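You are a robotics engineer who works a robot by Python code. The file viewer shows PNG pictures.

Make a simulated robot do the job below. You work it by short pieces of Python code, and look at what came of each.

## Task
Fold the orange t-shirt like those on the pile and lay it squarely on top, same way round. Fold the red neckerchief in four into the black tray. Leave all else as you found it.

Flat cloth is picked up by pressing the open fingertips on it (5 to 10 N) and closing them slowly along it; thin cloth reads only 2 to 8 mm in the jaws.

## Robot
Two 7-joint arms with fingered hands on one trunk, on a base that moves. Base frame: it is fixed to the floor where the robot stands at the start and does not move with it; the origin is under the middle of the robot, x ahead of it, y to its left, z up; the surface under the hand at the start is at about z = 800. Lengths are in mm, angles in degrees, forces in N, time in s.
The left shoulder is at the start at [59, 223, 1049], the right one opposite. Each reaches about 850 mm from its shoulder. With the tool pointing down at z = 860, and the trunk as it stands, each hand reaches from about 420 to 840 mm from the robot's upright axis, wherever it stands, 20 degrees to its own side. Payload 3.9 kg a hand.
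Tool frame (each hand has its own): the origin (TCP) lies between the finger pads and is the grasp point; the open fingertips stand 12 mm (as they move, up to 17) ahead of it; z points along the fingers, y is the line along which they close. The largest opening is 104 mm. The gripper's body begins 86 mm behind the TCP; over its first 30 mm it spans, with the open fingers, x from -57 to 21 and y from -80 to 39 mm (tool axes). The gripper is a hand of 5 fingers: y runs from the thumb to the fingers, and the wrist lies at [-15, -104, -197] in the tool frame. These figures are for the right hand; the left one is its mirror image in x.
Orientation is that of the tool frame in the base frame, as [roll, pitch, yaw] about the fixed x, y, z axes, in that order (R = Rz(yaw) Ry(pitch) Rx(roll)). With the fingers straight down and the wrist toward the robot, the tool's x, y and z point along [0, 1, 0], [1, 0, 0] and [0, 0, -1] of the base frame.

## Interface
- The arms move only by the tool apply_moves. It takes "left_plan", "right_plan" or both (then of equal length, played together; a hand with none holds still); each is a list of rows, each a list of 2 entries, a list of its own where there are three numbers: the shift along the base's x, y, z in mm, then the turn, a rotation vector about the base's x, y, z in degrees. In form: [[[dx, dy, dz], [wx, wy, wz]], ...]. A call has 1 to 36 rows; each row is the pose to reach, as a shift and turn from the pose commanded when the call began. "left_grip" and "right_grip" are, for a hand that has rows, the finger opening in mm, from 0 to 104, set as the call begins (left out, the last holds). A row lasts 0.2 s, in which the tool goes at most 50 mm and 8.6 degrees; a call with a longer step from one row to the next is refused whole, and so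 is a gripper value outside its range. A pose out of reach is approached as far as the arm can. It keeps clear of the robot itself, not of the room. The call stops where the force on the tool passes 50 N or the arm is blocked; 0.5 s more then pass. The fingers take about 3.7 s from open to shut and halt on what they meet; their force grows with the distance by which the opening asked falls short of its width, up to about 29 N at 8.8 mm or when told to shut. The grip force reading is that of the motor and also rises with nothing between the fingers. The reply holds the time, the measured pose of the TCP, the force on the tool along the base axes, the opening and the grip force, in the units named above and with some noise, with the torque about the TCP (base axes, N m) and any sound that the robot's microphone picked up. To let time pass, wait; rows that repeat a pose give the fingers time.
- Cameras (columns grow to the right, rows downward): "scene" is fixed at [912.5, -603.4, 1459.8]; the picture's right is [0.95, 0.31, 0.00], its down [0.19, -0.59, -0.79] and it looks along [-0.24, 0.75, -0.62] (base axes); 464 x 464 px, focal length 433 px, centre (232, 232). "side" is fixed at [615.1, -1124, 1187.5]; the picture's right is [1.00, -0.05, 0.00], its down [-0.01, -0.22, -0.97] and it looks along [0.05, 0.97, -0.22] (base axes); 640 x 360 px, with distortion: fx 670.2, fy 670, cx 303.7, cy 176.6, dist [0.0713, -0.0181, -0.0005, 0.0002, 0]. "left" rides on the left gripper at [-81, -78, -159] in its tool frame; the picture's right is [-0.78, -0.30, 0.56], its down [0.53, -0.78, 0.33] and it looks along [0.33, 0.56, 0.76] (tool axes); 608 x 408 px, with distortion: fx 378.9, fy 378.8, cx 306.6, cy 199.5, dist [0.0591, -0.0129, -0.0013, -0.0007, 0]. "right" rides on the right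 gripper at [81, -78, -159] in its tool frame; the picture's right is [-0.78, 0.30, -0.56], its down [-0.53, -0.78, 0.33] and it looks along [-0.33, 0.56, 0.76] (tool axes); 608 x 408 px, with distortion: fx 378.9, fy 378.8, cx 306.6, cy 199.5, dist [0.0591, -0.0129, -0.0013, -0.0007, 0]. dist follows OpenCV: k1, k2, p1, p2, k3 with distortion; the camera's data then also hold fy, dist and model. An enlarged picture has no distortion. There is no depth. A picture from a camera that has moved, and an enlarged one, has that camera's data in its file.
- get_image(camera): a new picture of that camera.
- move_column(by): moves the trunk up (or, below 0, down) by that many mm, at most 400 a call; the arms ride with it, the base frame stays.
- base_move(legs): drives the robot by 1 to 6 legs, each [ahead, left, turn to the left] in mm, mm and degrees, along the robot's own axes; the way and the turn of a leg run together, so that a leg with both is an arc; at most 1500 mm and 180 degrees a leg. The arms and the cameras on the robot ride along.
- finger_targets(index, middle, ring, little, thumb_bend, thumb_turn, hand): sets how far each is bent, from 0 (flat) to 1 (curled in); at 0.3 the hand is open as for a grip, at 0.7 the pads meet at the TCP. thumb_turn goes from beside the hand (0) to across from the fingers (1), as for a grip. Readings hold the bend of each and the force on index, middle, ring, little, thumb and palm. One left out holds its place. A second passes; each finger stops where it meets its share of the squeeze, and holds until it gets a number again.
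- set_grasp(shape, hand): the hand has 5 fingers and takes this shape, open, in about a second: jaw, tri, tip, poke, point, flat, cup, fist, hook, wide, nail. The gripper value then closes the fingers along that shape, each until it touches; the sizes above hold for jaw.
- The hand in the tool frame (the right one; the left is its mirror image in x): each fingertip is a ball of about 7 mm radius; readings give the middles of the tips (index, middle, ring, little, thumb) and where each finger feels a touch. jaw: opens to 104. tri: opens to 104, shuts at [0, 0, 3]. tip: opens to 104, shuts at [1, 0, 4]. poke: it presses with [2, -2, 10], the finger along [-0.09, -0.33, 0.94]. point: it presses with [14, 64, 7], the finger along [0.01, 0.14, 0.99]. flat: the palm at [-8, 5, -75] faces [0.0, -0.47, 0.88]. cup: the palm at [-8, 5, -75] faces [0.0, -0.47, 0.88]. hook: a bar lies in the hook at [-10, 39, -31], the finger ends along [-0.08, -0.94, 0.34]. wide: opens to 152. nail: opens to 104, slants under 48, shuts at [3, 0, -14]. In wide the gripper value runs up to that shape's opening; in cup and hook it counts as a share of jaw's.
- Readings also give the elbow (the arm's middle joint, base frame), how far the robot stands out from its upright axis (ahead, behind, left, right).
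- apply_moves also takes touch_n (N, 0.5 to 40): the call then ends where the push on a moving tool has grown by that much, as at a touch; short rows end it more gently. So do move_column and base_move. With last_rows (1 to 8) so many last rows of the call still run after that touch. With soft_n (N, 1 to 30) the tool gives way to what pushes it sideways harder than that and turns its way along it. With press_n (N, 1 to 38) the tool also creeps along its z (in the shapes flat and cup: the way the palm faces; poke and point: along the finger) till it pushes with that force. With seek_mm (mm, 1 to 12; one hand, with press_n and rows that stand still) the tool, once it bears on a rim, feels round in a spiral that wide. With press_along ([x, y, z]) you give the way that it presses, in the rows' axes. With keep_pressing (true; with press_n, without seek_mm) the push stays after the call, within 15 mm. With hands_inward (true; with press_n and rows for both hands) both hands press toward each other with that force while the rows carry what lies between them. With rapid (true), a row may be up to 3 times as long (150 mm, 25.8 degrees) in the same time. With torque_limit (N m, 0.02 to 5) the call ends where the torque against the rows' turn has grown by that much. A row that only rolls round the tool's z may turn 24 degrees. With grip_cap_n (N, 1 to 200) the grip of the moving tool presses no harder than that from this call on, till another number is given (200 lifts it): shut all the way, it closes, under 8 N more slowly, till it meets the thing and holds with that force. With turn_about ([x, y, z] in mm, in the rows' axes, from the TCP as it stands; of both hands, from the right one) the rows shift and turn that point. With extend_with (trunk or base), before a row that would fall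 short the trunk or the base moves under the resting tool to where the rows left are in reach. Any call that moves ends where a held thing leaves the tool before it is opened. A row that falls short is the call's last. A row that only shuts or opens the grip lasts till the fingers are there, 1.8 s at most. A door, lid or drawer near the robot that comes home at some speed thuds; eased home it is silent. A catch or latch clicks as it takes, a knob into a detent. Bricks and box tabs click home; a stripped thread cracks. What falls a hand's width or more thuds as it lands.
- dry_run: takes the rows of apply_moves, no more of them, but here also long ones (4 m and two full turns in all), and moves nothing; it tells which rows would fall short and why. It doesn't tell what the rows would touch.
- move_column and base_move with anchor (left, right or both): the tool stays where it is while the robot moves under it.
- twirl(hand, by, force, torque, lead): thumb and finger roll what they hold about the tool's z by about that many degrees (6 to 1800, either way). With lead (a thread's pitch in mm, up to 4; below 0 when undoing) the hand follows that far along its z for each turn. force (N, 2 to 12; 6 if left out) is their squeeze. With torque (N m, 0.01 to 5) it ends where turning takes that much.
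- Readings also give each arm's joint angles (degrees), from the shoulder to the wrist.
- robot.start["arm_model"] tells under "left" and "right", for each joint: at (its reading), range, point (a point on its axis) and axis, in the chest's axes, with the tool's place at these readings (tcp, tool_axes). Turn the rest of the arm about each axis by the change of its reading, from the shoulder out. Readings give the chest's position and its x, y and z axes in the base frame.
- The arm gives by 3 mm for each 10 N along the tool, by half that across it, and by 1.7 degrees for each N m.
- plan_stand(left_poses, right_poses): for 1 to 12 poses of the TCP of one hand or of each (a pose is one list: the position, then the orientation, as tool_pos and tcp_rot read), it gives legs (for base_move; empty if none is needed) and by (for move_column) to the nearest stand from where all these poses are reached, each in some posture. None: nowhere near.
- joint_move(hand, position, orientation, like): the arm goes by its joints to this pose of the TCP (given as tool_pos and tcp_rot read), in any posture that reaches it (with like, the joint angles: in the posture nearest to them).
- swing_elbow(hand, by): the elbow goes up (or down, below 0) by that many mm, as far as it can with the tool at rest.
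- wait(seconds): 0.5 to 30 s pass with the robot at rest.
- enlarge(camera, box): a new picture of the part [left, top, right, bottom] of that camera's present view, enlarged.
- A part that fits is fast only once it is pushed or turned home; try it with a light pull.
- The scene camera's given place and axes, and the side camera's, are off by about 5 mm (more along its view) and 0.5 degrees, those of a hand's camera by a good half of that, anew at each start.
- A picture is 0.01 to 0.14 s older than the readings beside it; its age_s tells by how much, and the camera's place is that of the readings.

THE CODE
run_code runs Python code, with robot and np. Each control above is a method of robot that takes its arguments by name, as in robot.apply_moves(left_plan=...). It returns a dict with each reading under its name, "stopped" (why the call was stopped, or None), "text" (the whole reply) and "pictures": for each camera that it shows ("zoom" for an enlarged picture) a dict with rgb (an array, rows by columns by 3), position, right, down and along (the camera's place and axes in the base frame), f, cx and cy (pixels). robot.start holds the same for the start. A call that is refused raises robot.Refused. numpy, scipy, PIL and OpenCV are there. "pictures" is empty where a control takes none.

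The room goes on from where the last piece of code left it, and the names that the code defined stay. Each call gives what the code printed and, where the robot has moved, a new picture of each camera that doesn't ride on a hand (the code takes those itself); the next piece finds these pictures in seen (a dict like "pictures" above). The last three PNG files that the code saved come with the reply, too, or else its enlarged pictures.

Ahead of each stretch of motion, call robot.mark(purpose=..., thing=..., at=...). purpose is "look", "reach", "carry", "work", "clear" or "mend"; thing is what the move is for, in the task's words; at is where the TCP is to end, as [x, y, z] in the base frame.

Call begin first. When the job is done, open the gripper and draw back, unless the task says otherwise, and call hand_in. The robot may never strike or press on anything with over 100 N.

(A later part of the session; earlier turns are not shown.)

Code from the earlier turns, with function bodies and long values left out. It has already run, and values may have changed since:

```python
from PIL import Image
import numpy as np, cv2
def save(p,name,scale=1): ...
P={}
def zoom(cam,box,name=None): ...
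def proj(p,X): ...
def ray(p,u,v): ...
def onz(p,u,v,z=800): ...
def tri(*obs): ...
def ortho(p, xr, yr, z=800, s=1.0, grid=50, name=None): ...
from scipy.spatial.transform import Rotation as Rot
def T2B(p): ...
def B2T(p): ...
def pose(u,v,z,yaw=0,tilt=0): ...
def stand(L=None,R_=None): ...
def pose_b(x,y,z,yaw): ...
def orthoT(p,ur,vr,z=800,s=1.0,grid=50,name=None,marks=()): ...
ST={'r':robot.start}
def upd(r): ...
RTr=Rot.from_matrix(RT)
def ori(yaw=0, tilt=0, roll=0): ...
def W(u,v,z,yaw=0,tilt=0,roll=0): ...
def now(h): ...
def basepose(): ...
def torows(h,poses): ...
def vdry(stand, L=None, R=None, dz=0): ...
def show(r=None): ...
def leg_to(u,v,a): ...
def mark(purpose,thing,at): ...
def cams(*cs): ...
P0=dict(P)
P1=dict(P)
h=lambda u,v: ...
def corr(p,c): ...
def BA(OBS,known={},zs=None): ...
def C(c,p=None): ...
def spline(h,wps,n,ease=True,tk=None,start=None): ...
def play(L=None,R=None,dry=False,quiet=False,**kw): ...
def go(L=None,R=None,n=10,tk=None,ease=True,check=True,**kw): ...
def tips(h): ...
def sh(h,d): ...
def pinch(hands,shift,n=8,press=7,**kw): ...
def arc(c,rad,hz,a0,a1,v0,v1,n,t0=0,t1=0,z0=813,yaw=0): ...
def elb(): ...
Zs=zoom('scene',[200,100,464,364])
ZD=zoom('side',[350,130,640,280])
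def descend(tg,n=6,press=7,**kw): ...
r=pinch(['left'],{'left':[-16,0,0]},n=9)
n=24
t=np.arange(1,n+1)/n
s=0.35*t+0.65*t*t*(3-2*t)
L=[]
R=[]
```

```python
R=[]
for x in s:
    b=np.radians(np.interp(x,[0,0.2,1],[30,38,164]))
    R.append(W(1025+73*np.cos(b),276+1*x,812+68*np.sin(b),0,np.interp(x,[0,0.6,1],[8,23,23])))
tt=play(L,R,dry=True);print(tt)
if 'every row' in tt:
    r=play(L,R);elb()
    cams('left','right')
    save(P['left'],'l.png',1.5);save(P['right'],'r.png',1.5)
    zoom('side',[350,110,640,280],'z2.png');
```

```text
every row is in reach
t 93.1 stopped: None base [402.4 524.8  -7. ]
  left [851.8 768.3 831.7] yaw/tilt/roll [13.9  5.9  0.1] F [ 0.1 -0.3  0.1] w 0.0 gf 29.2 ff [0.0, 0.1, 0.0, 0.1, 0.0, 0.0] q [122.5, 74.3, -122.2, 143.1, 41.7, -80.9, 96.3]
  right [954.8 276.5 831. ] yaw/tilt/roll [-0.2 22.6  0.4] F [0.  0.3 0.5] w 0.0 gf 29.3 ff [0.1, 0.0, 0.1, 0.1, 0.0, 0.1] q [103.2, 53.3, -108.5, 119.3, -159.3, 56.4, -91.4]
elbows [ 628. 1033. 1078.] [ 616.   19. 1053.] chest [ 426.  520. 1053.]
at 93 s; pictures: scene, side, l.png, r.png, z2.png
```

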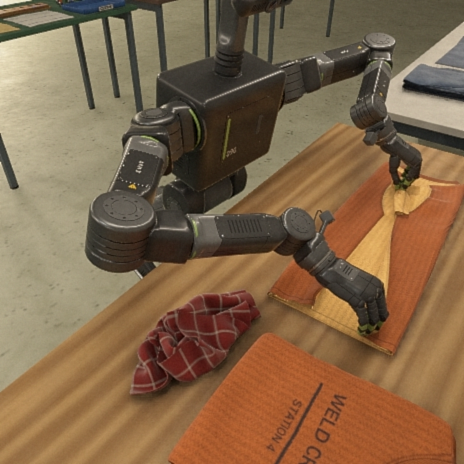

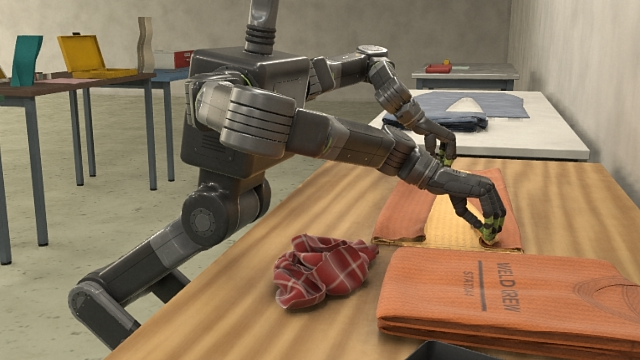

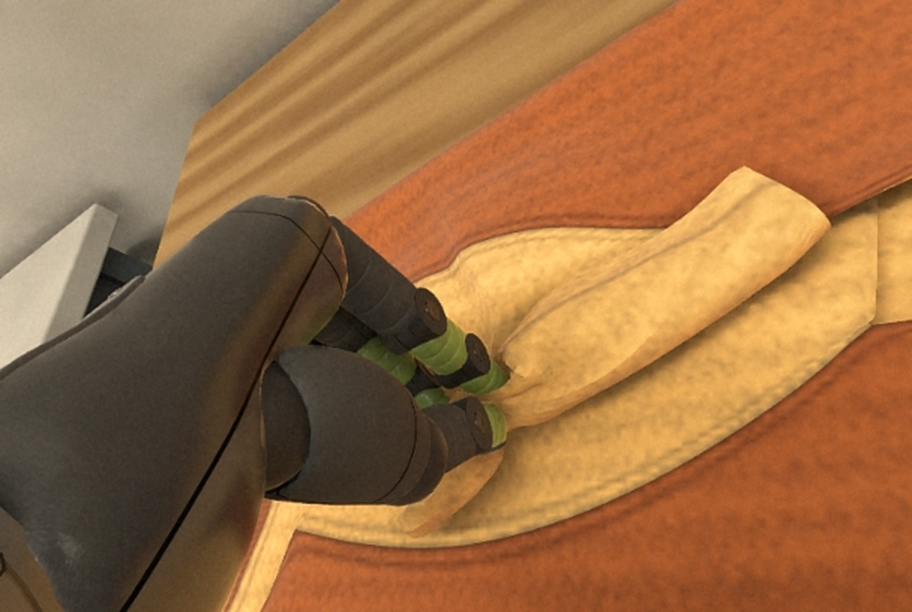

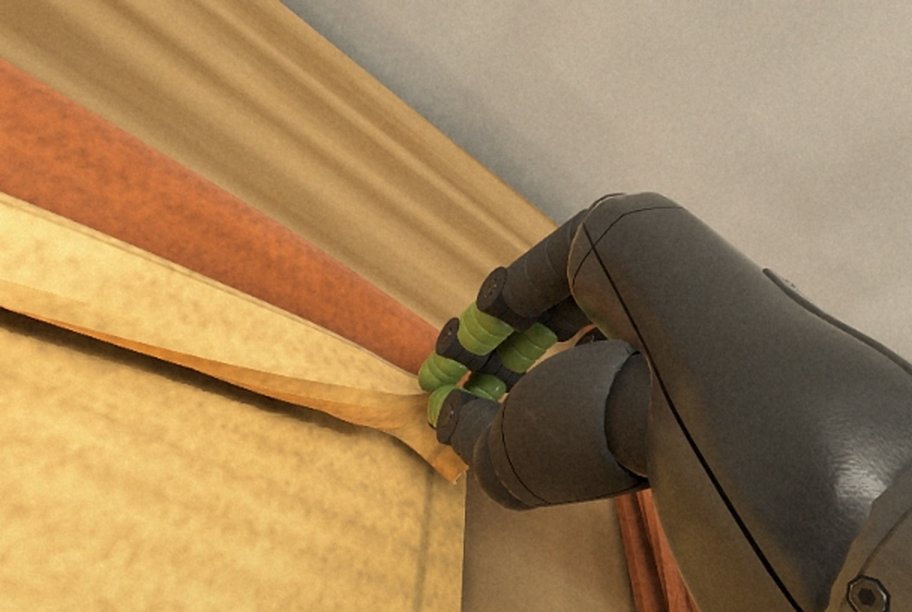

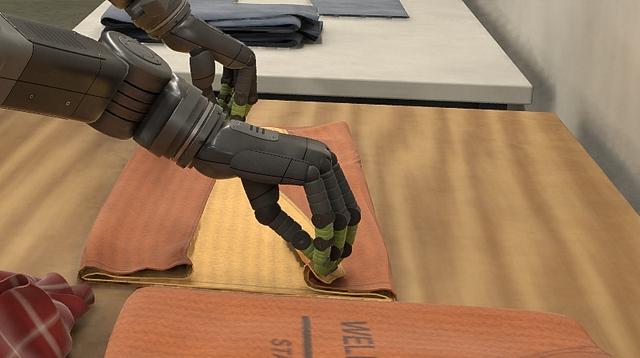

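```python
def look2(ur,vr,z,s=1.1,name='o2.png',sbox=[200,100,464,364],dbox=[350,130,640,280]):
    global Zs,ZD
    Zs=zoom('scene',sbox);ZD=zoom('side',dbox)
    a=orthoT(C('scene',Zs),ur,vr,z,s);b=orthoT(C('side',ZD),ur,vr,z,s)
    Image.fromarray(np.vstack([a,b])).save(name)
look2((680,1100),(200,1000),808,1.5)
```

```text
at 93 s; pictures: o2.png
```

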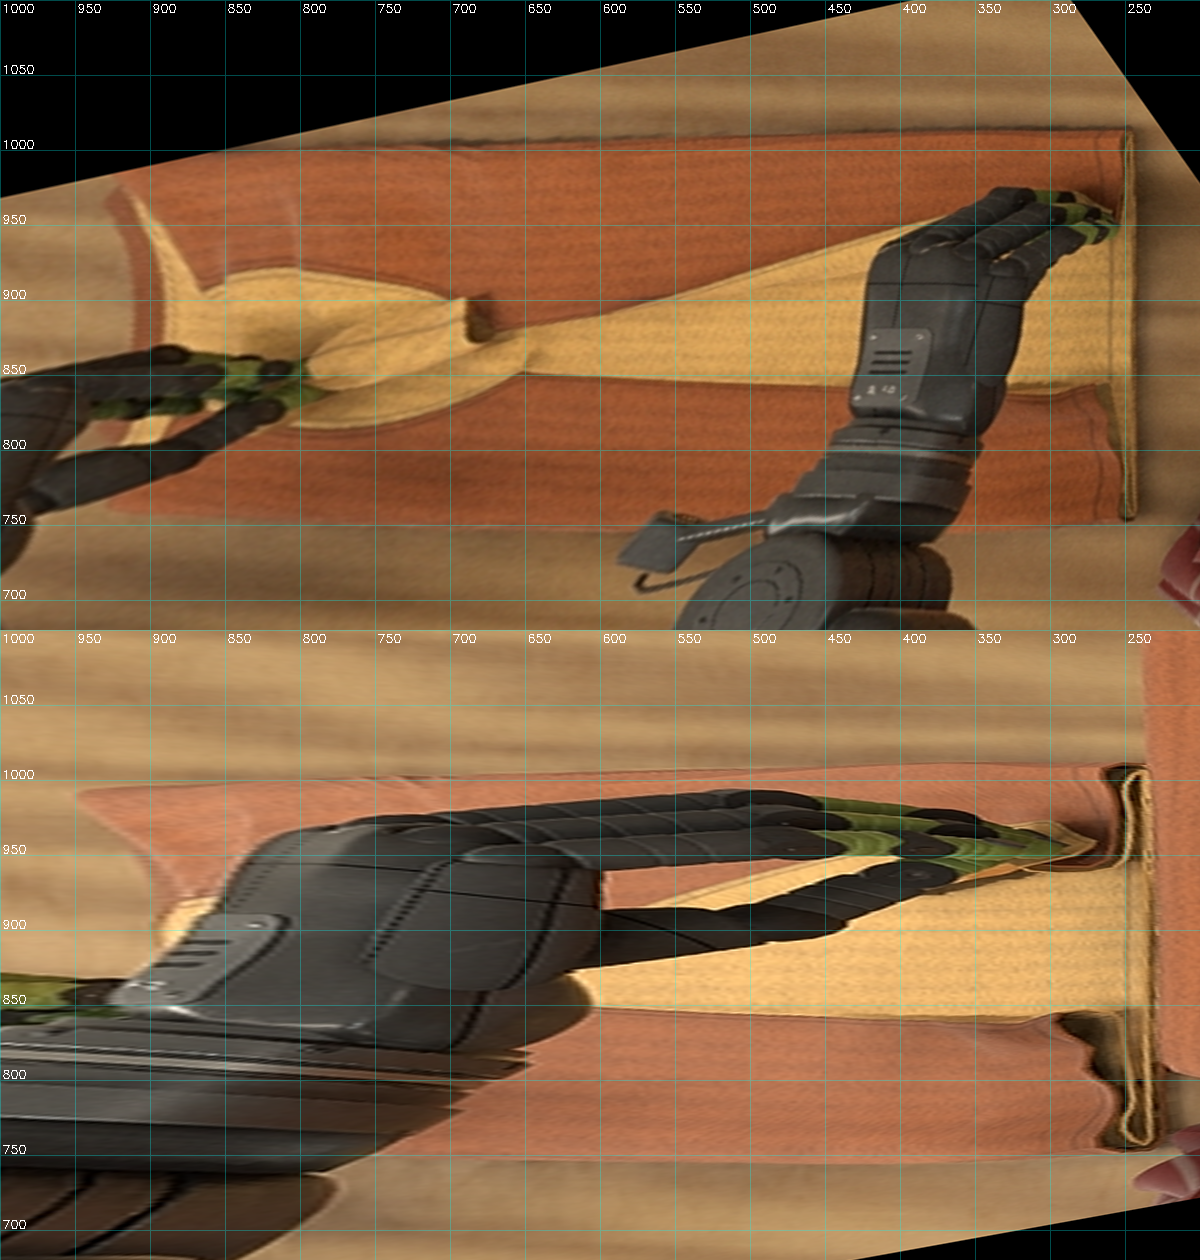

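```python
mark('mend','orange t-shirt',[862,768,832])
Lw=[W(925,767,900,9,15),W(1000,766,975,5,22),W(1032,765,970,4,24),W(1003,765,962,5,24),W(935,767,897,9,18),W(866,768,833,13,8)]
Rw=[W(985,276,860,0,23),W(1016,276,888,0,23),W(1036,276,882,0,23),W(1020,276,882,0,23),W(994,276,858,0,23),W(968,276,832,0,23)]
r=go(Lw,Rw,n=24,tk=[0.2,0.4,0.5,0.6,0.8,1]);elb()
cams('left','right')
save(P['left'],'l.png',1.5);save(P['right'],'r.png',1.5)
look2((680,1100),(200,1000),808,1.5)
```

```text
t 98.3 stopped: None base [402.4 524.8  -7. ]
  left [865.6 767.6 833.1] yaw/tilt/roll [12.7  8.2 -0.2] F [ 0.7 -0.6  0.8] w 0.0 gf 29.0 ff [0.0, 0.0, 0.0, 0.0, 0.0, 0.0] q [120.9, 74.1, -121.2, 141.8, 38.7, -79.4, 95.6]
  right [968.2 276.  831.6] yaw/tilt/roll [-0.  23.2 -0.2] F [0.1 0.6 0.1] w 0.0 gf 28.8 ff [0.0, 0.1, 0.1, 0.0, 0.0, 0.0] q [102.9, 52.0, -107.9, 116.7, -159.3, 55.6, -92.2]
elbows [ 630. 1032. 1075.] [ 622.   23. 1051.] chest [ 426.  520. 1053.]
at 99 s; pictures: scene, side, l.png, r.png, o2.png
```

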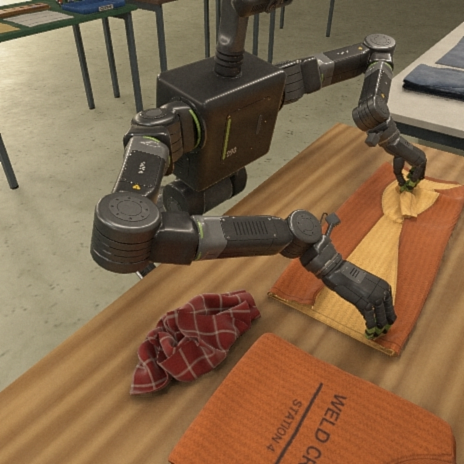

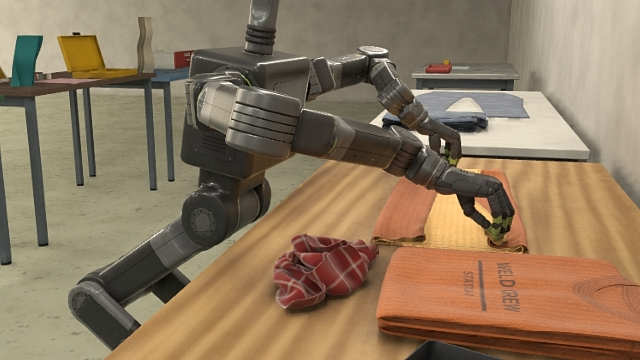

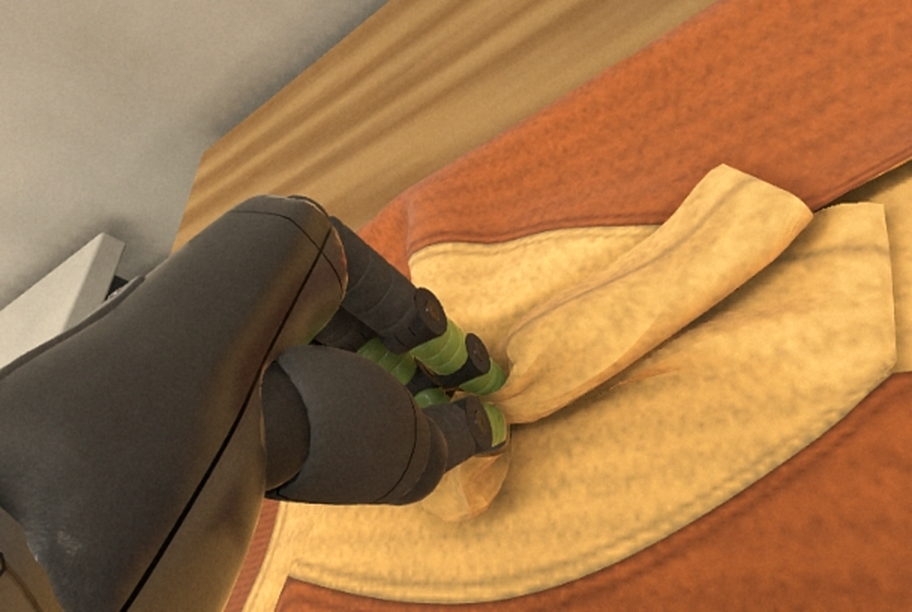

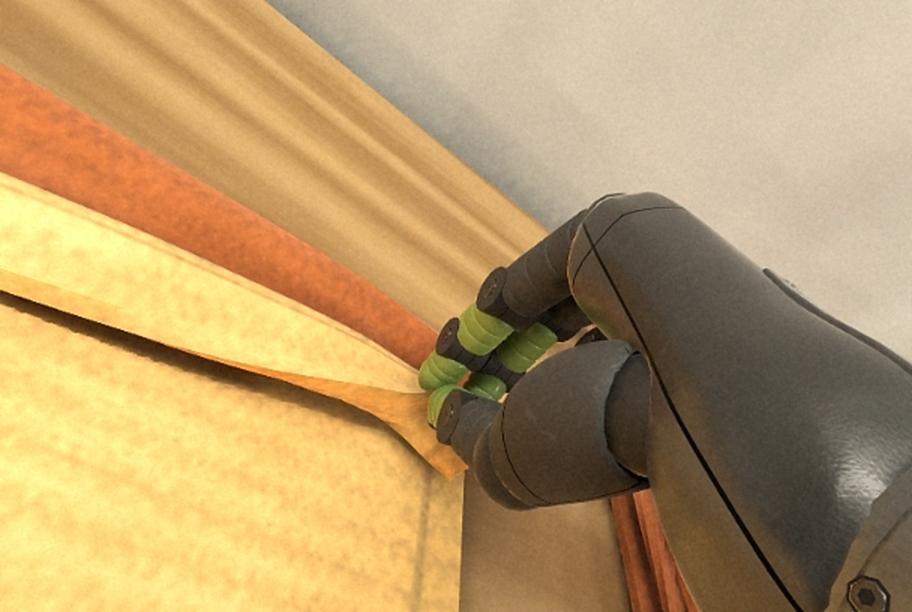

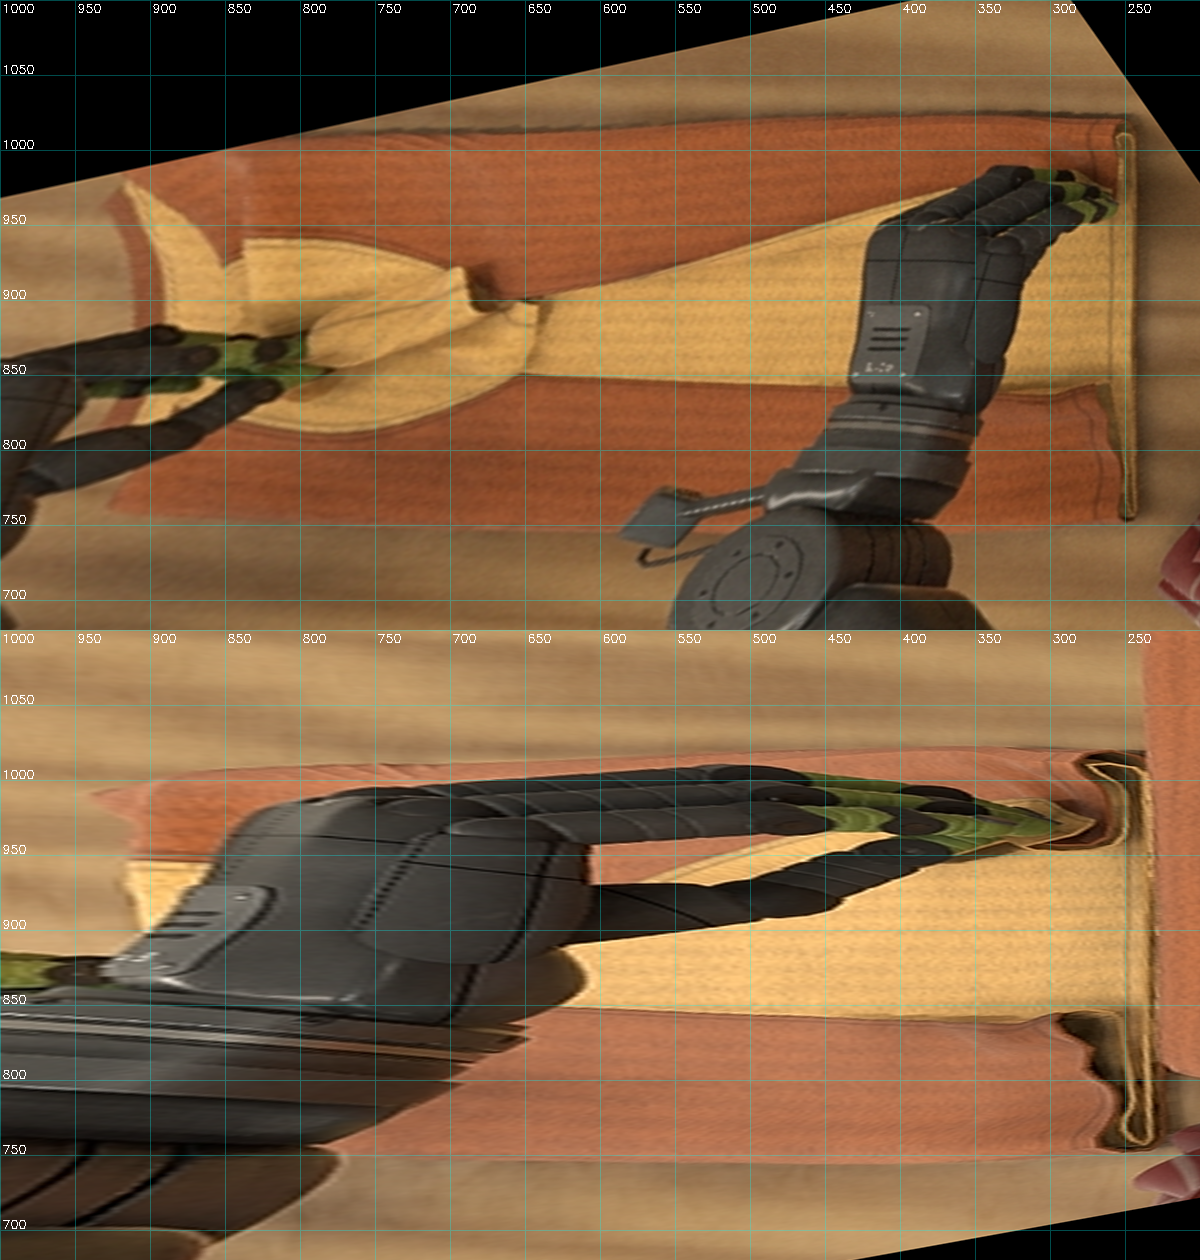

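```python
mark('clear','orange t-shirt',[885,765,868])
r=go([W(868,768,838,13,7),W(885,765,868,15,0)],[W(968,276,837,0,21),W(985,285,868,0,5)],n=9,tk=[0.4,1],left_grip=50,right_grip=50);elb()
cams('left','right')
save(P['left'],'l.png',1.5);save(P['right'],'r.png',1.5)
look2((680,1100),(200,1000),808,1.5)
```

```text
t 100.7 stopped: None base [402.4 524.8  -7. ]
  left [884.9 765.1 868.1] yaw/tilt/roll [15.3 -0.4 -0.2] F [-0.1 -0.1  0.3] w 50.4 gf 0.2 ff [0.0, 0.0, 0.1, 0.0, 0.0, 0.1] q [126.0, 70.1, -115.2, 132.6, 59.2, -80.4, 87.7]
  right [985.1 285.7 867.7] yaw/tilt/roll [ 0.   4.9 -0.2] F [-0.1  0.1  0. ] w 50.2 gf 0.1 ff [0.1, 0.0, 0.1, 0.0, 0.0, 0.1] q [114.8, 43.1, -108.7, 102.3, -119.0, 56.2, -115.2]
elbows [ 644. 1022. 1097.] [ 654.   56. 1108.] chest [ 426.  520. 1054.]
at 101 s; pictures: scene, side, l.png, r.png, o2.png
```

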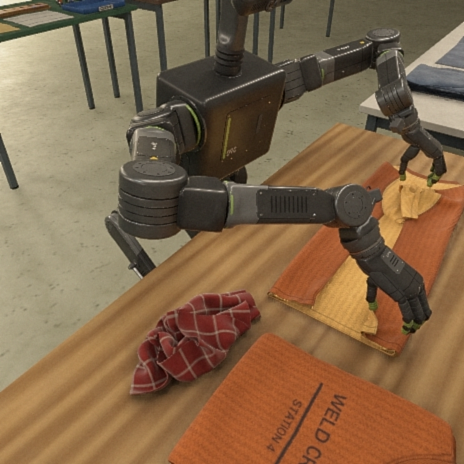

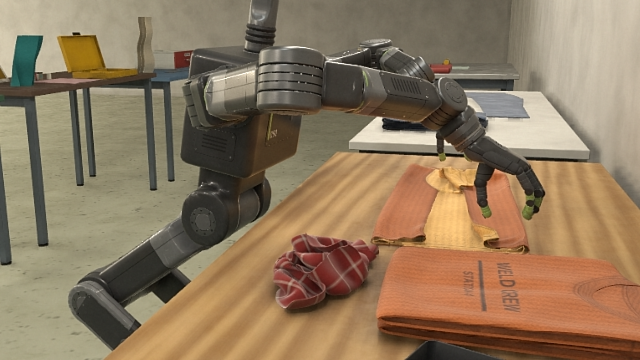

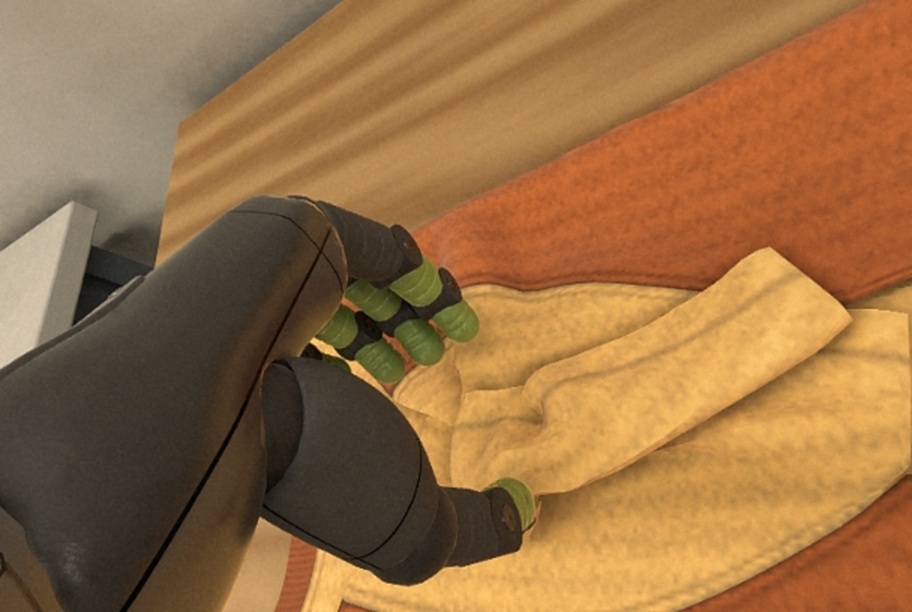

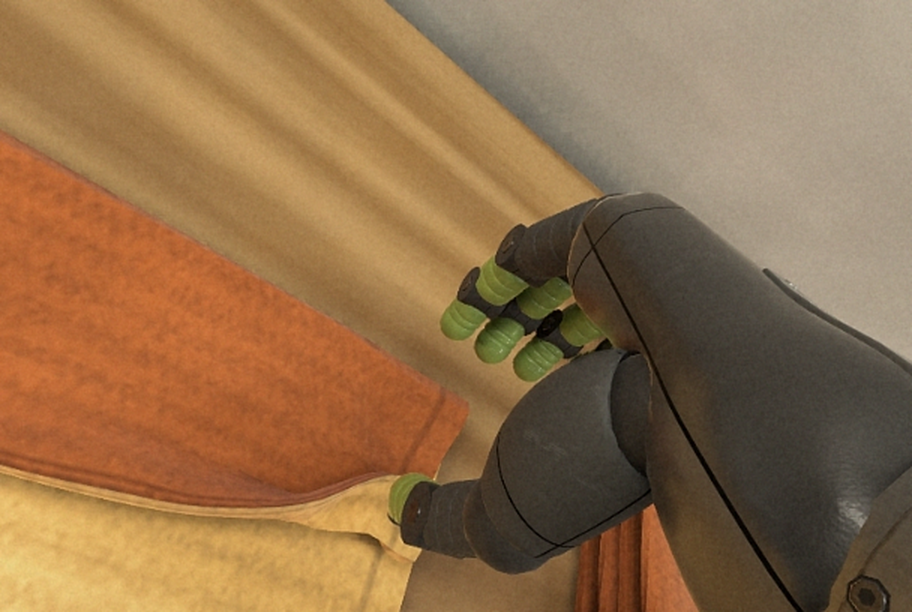

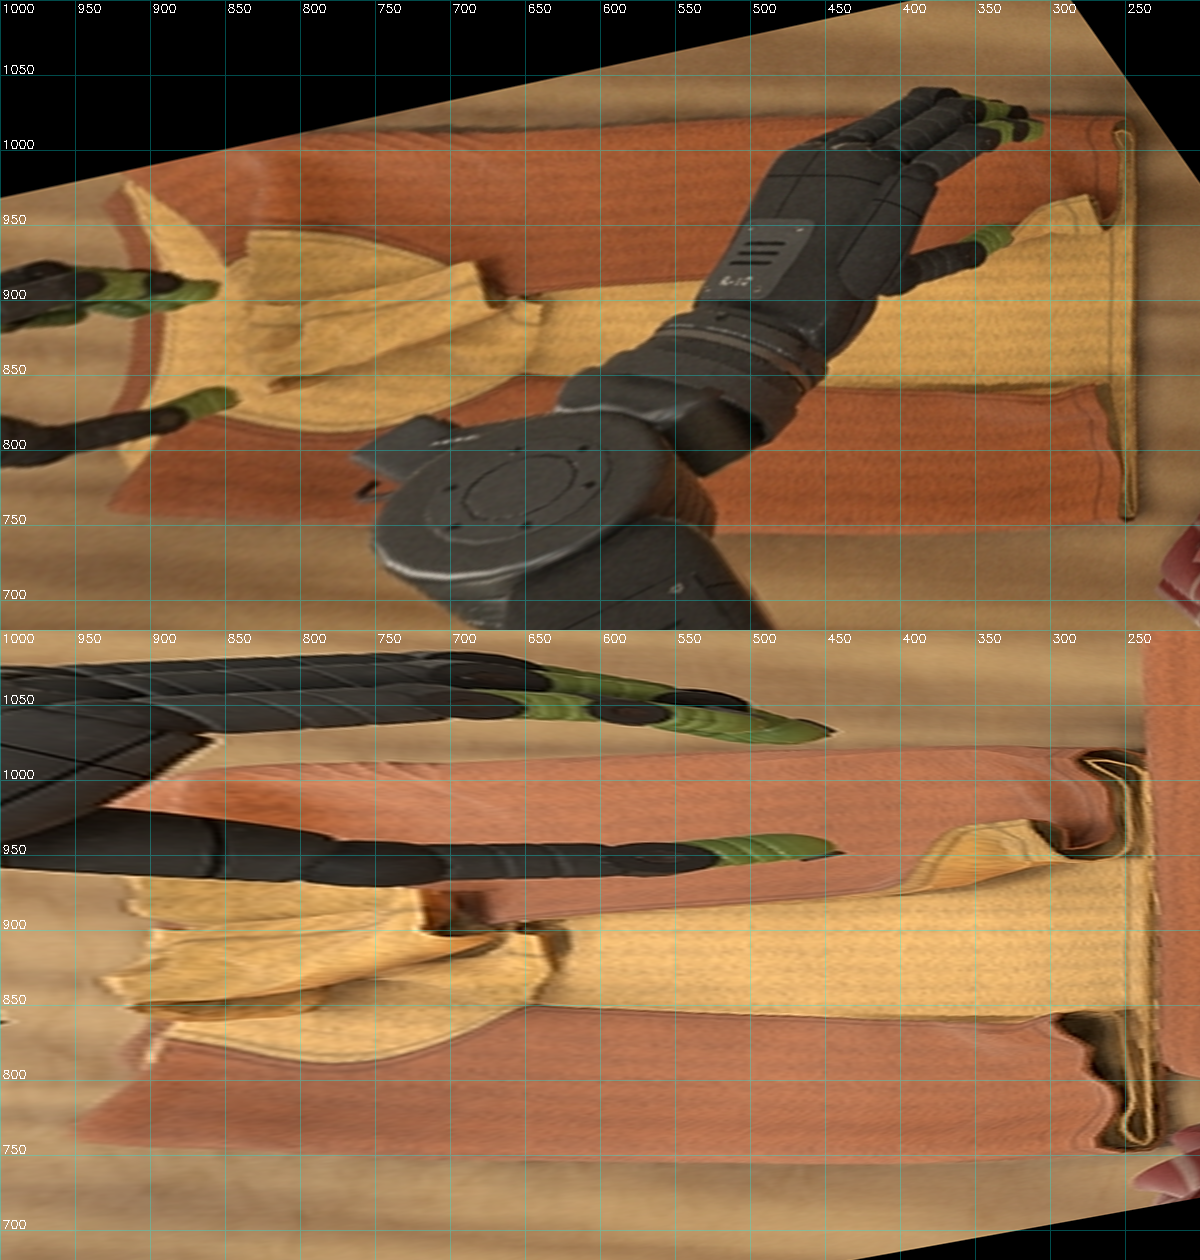

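```python
zoom('scene',[365,150,464,249],'z1.png');zoom('side',[400,150,520,215],'z2.png')
a=orthoT(C('left'),(780,1040),(620,900),822,2.5,grid=20,marks=tips('left'))
b=orthoT(C('right'),(860,1120),(200,480),815,2.5,grid=20,marks=tips('right'))
Image.fromarray(np.hstack([a,b])).save('o1.png')
```

```text
at 101 s; pictures: z1.png, z2.png, o1.png
```

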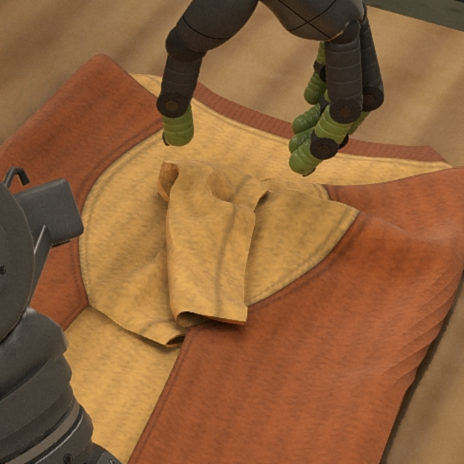

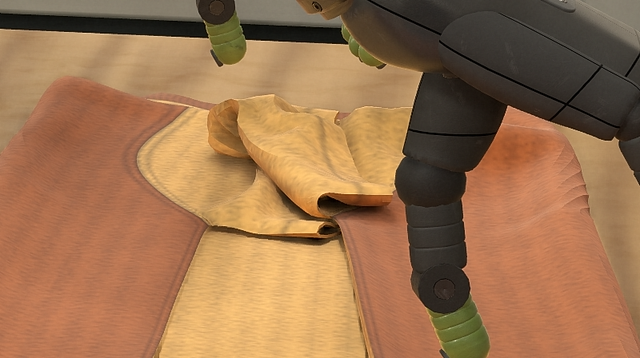

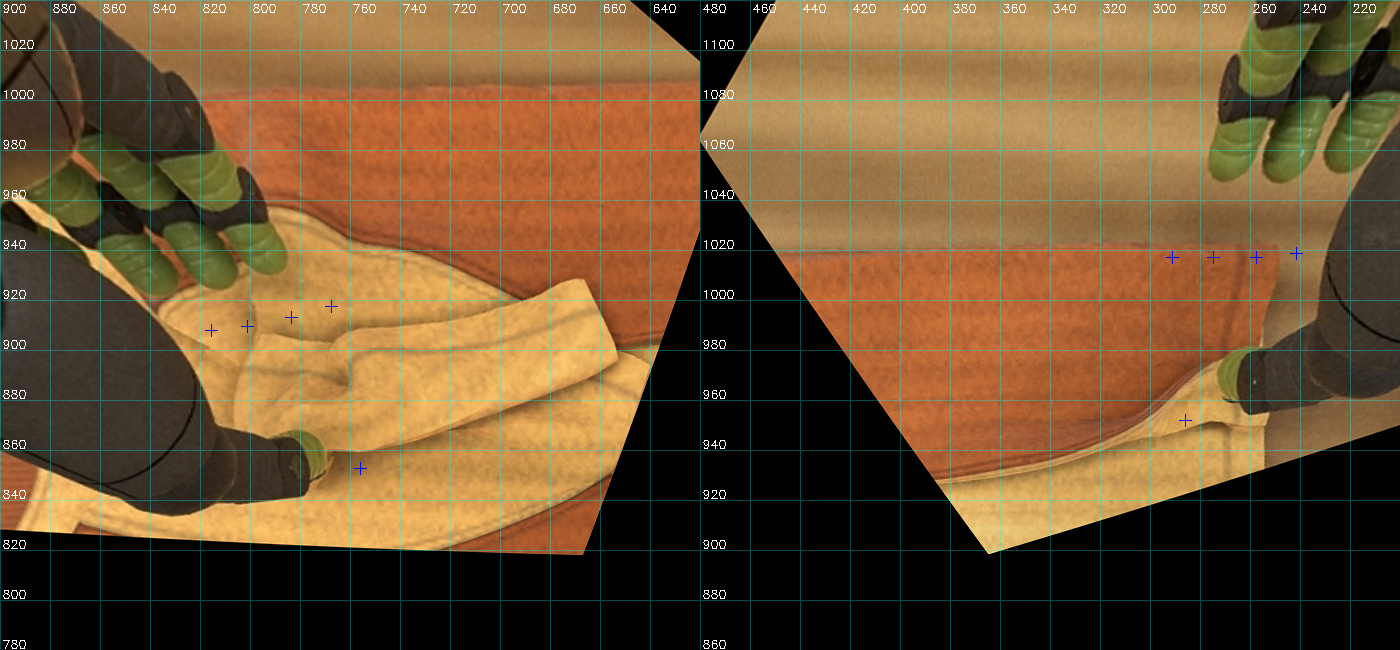

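```python
def at(tp,u,v,z,yaw=0,tilt=0,roll=0):
    R=ori(yaw,tilt,roll);return (np.array([u,v,z],float)-R.apply(tp),R)
ml=np.array([10.8,32,4]);mr=np.array([-10.8,32,4])
Lw=[at(ml,940,762,848,12,-20),at(ml,930,758,829,12,-25),at(ml,870,750,828,12,-25),at(ml,805,742,825,12,-25),at(ml,780,740,852,12,-25)]
Rw=[at(mr,1005,272,840,0,-15),at(mr,992,271,824,0,-20),at(mr,955,271,823,0,-20),at(mr,915,271,821,0,-20),at(mr,897,272,850,0,-20)]
mark('mend','orange t-shirt',Lw[-1][0])
r=go(Lw,Rw,n=22,tk=[0.2,0.32,0.58,0.85,1]);elb()
cams('left','right')
zoom('scene',[345,140,464,259],'z1.png');zoom('side',[360,150,560,265],'z2.png')
look2((680,1100),(200,1000),808,1.5)
```

```text
t 105.5 stopped: None base [402.4 524.8  -7. ]
  left [755.6 723.5 868.7] yaw/tilt/roll [ 11.7 -24.7   0.3] F [-0.1 -0.1  0.2] w 50.4 gf 0.0 ff [0.0, 0.0, 0.1, 0.0, 0.0, 0.0] q [127.2, 69.9, -109.5, 140.1, 88.5, -86.8, 87.4]
  right [868.2 282.2 864.7] yaw/tilt/roll [  0.1 -20.    0.3] F [ 0.1 -0.6 -0.4] w 50.2 gf 0.1 ff [0.0, 0.0, 0.0, 0.1, 0.0, 0.1] q [119.5, 46.7, -108.7, 108.1, -92.2, 71.6, -125.2]
elbows [ 642. 1021. 1104.] [ 634.   43. 1124.] chest [ 425.  520. 1055.]
at 106 s; pictures: scene, side, z1.png, z2.png, o2.png
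```

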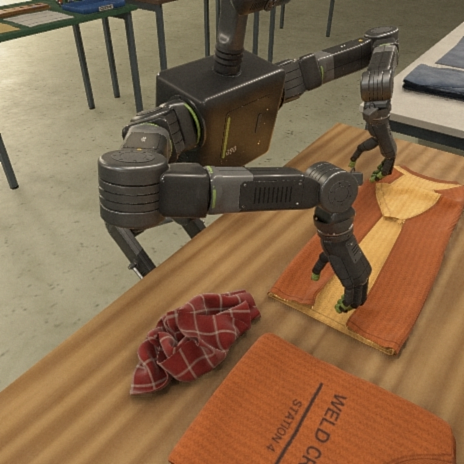

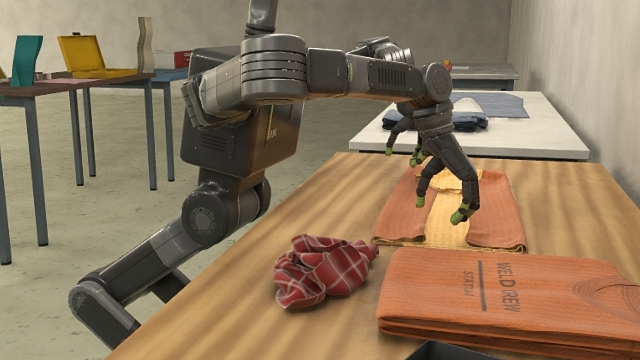

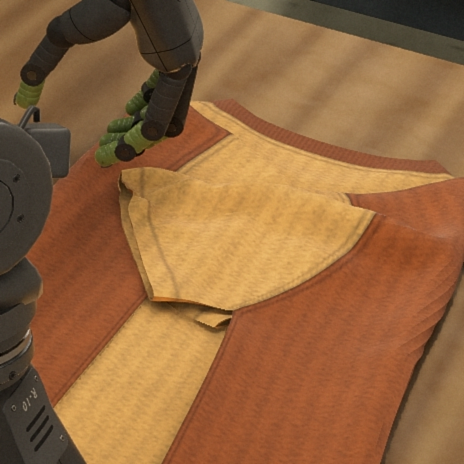

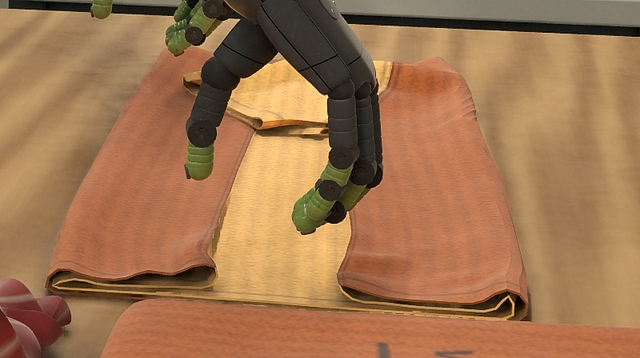

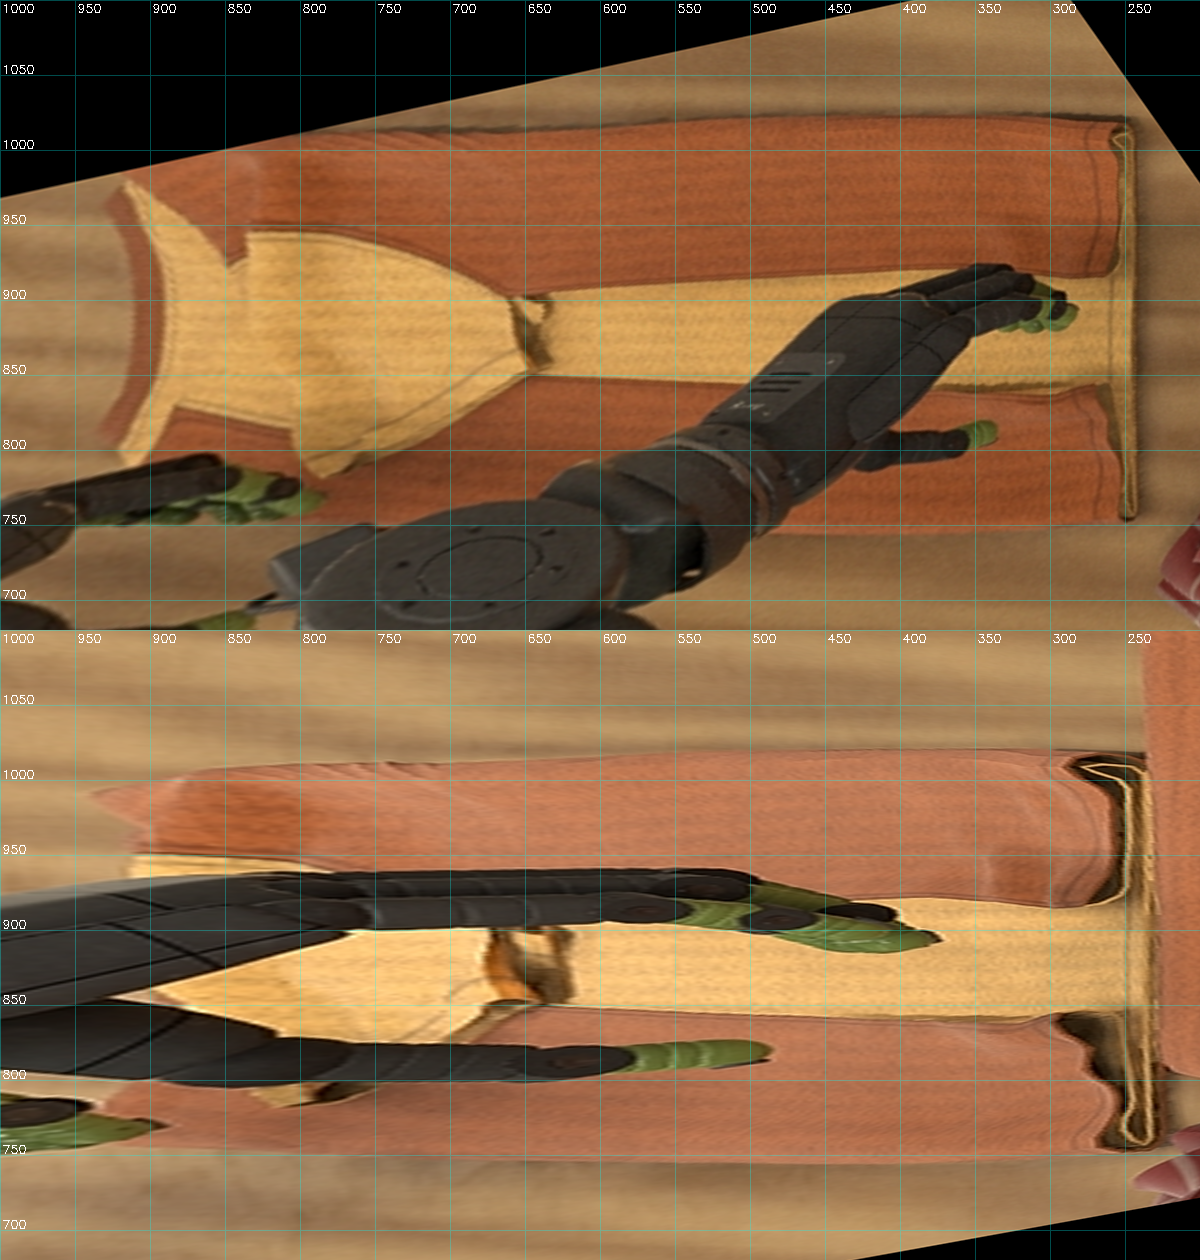

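```python
save(P['left'],'l.png',2)
zoom('side',[420,150,520,206],'z2.png');
```

```text
at 106 s; pictures: l.png, z2.png
```

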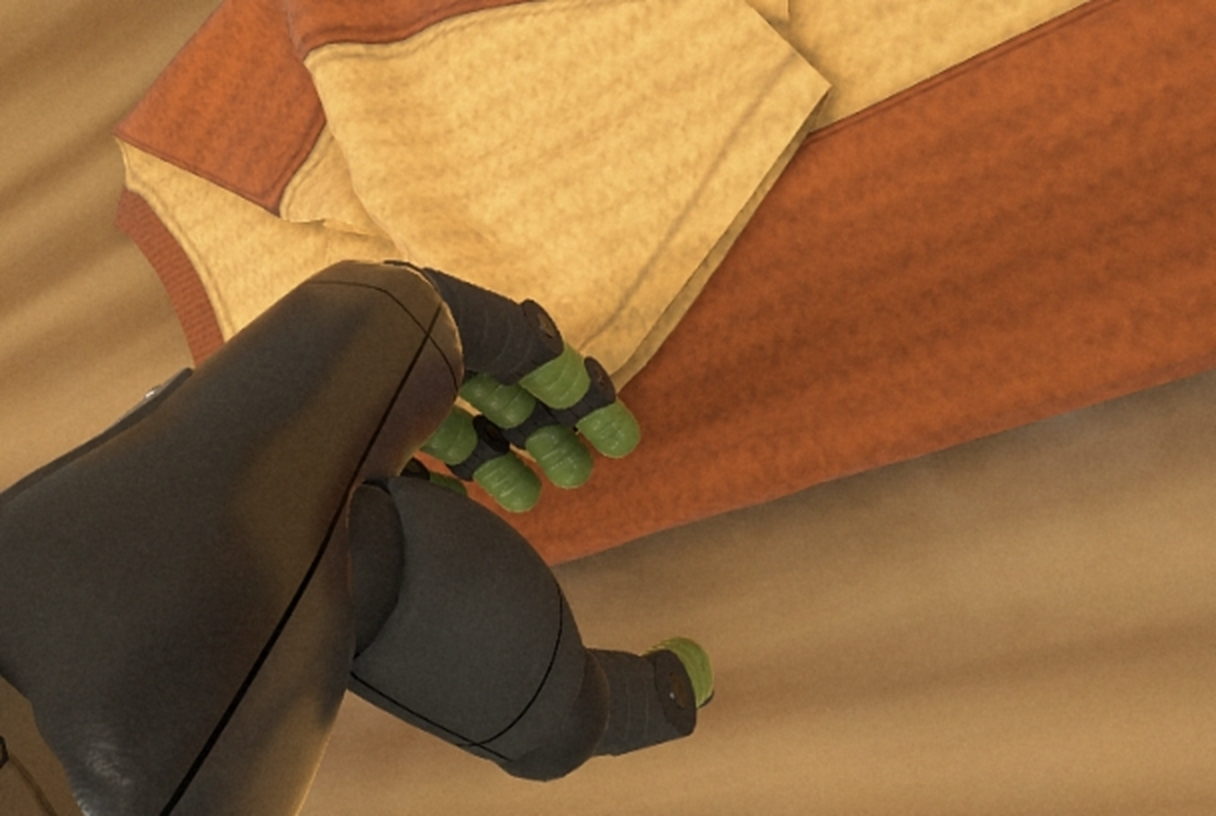

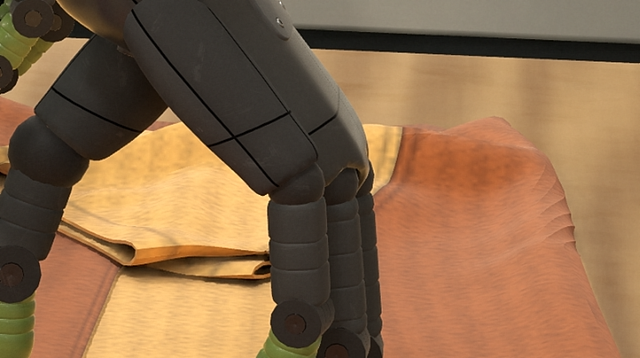

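```python
Zq=zoom('scene',[345,140,464,259]);Zw=zoom('side',[420,150,520,206])
def triT(*obs):
    X,e=tri(*[(C(c,p),u,v) for c,p,u,v in obs]);return B2T(X).round(),e
print('ridge',triT(('scene',Zq,374,211),('left',P['left'],*h(305,57)),('side',Zw,404,127)))
print('seam',triT(('scene',Zq,344,193),('left',P['left'],*h(280,215))))
print('cuff low',triT(('scene',Zq,150,297),('left',P['left'],*h(830,87))))
print('armpit',triT(('scene',Zq,235,310),('left',P['left'],*h(745,2))))
```

```text
ridge (array([950., 795., 831.]), [0.9, 1.0, 0.3])
seam (array([922., 851., 806.]), [0.1, 0.1])
cuff low (array([856., 639., 813.]), [1.6, 1.6])
armpit (array([900., 655., 810.]), [4.7, 4.7])
at 106 s; pictures: 220_zoom.png, 221_zoom.png
```

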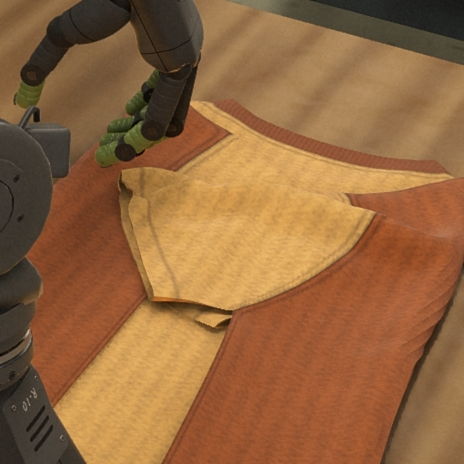

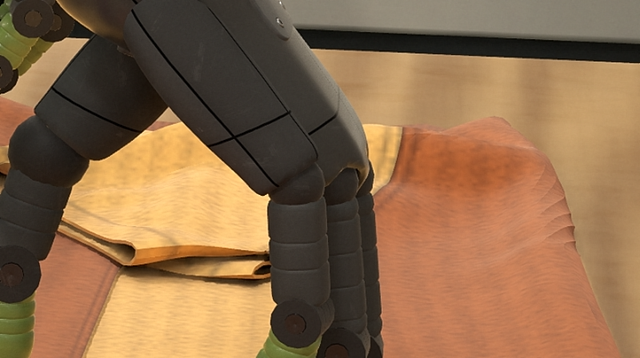

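```python
a=orthoT(C('scene',P1['scene']),(-300,700),(0,1300),200,0.7)
b=orthoT(C('scene',P0['scene']),(-300,700),(0,1300),0,0.7)
Image.fromarray(np.hstack([a,b])).save('o1.png')
def poseW(w):
    return [float(a) for a in list(T2B(w[0]))+list((RTr*w[1]).as_euler('xyz',degrees=True))]
def stand2(L,R):
    kw={}
    if L: kw['left_poses']=[poseW(w) for w in L]
    if R: kw['right_poses']=[poseW(w) for w in R]
    r=robot.plan_stand(**kw)
    if r.get('legs') is None: return None
    u,v,a=basepose()
    for l in r['legs']:
        th=np.radians(l[2]);d=Rot.from_euler('z',np.radians(a)+th/2).apply([l[0],l[1],0])*np.sinc(th/2/np.pi)
        u+=d[0];v+=d[1];a+=l[2]
    return np.round([u,v,a]),r['by']
print(stand2([W(990,280,815,-90)],[W(785,280,815,-90)]))
print(stand2([W(990,590,1120,-90,30)],[W(785,590,1120,-90,30)]))
print(stand2([W(990,880,845,-90,40)],[W(785,880,845,-90,40)]))
print(stand2([W(990,880,845,-90,0)],[W(785,880,845,-90,0)]))
print(stand2([W(990,880,845,-90,20)],[W(785,880,845,90,-20)]))
print(stand2([W(990,620,830,-90,0)],[W(785,620,830,-90,0)]))
```

```text
(array([393., 450., -37.]), 0.0)
(array([504., 739.,  -7.]), 200.0)
None
(array([430., 748.,   8.]), 0.0)
(array([430., 748.,  -7.]), 0.0)
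(array([486., 590.,  -7.]), 100.0)
at 106 s; pictures: scene, side, o1.png
```

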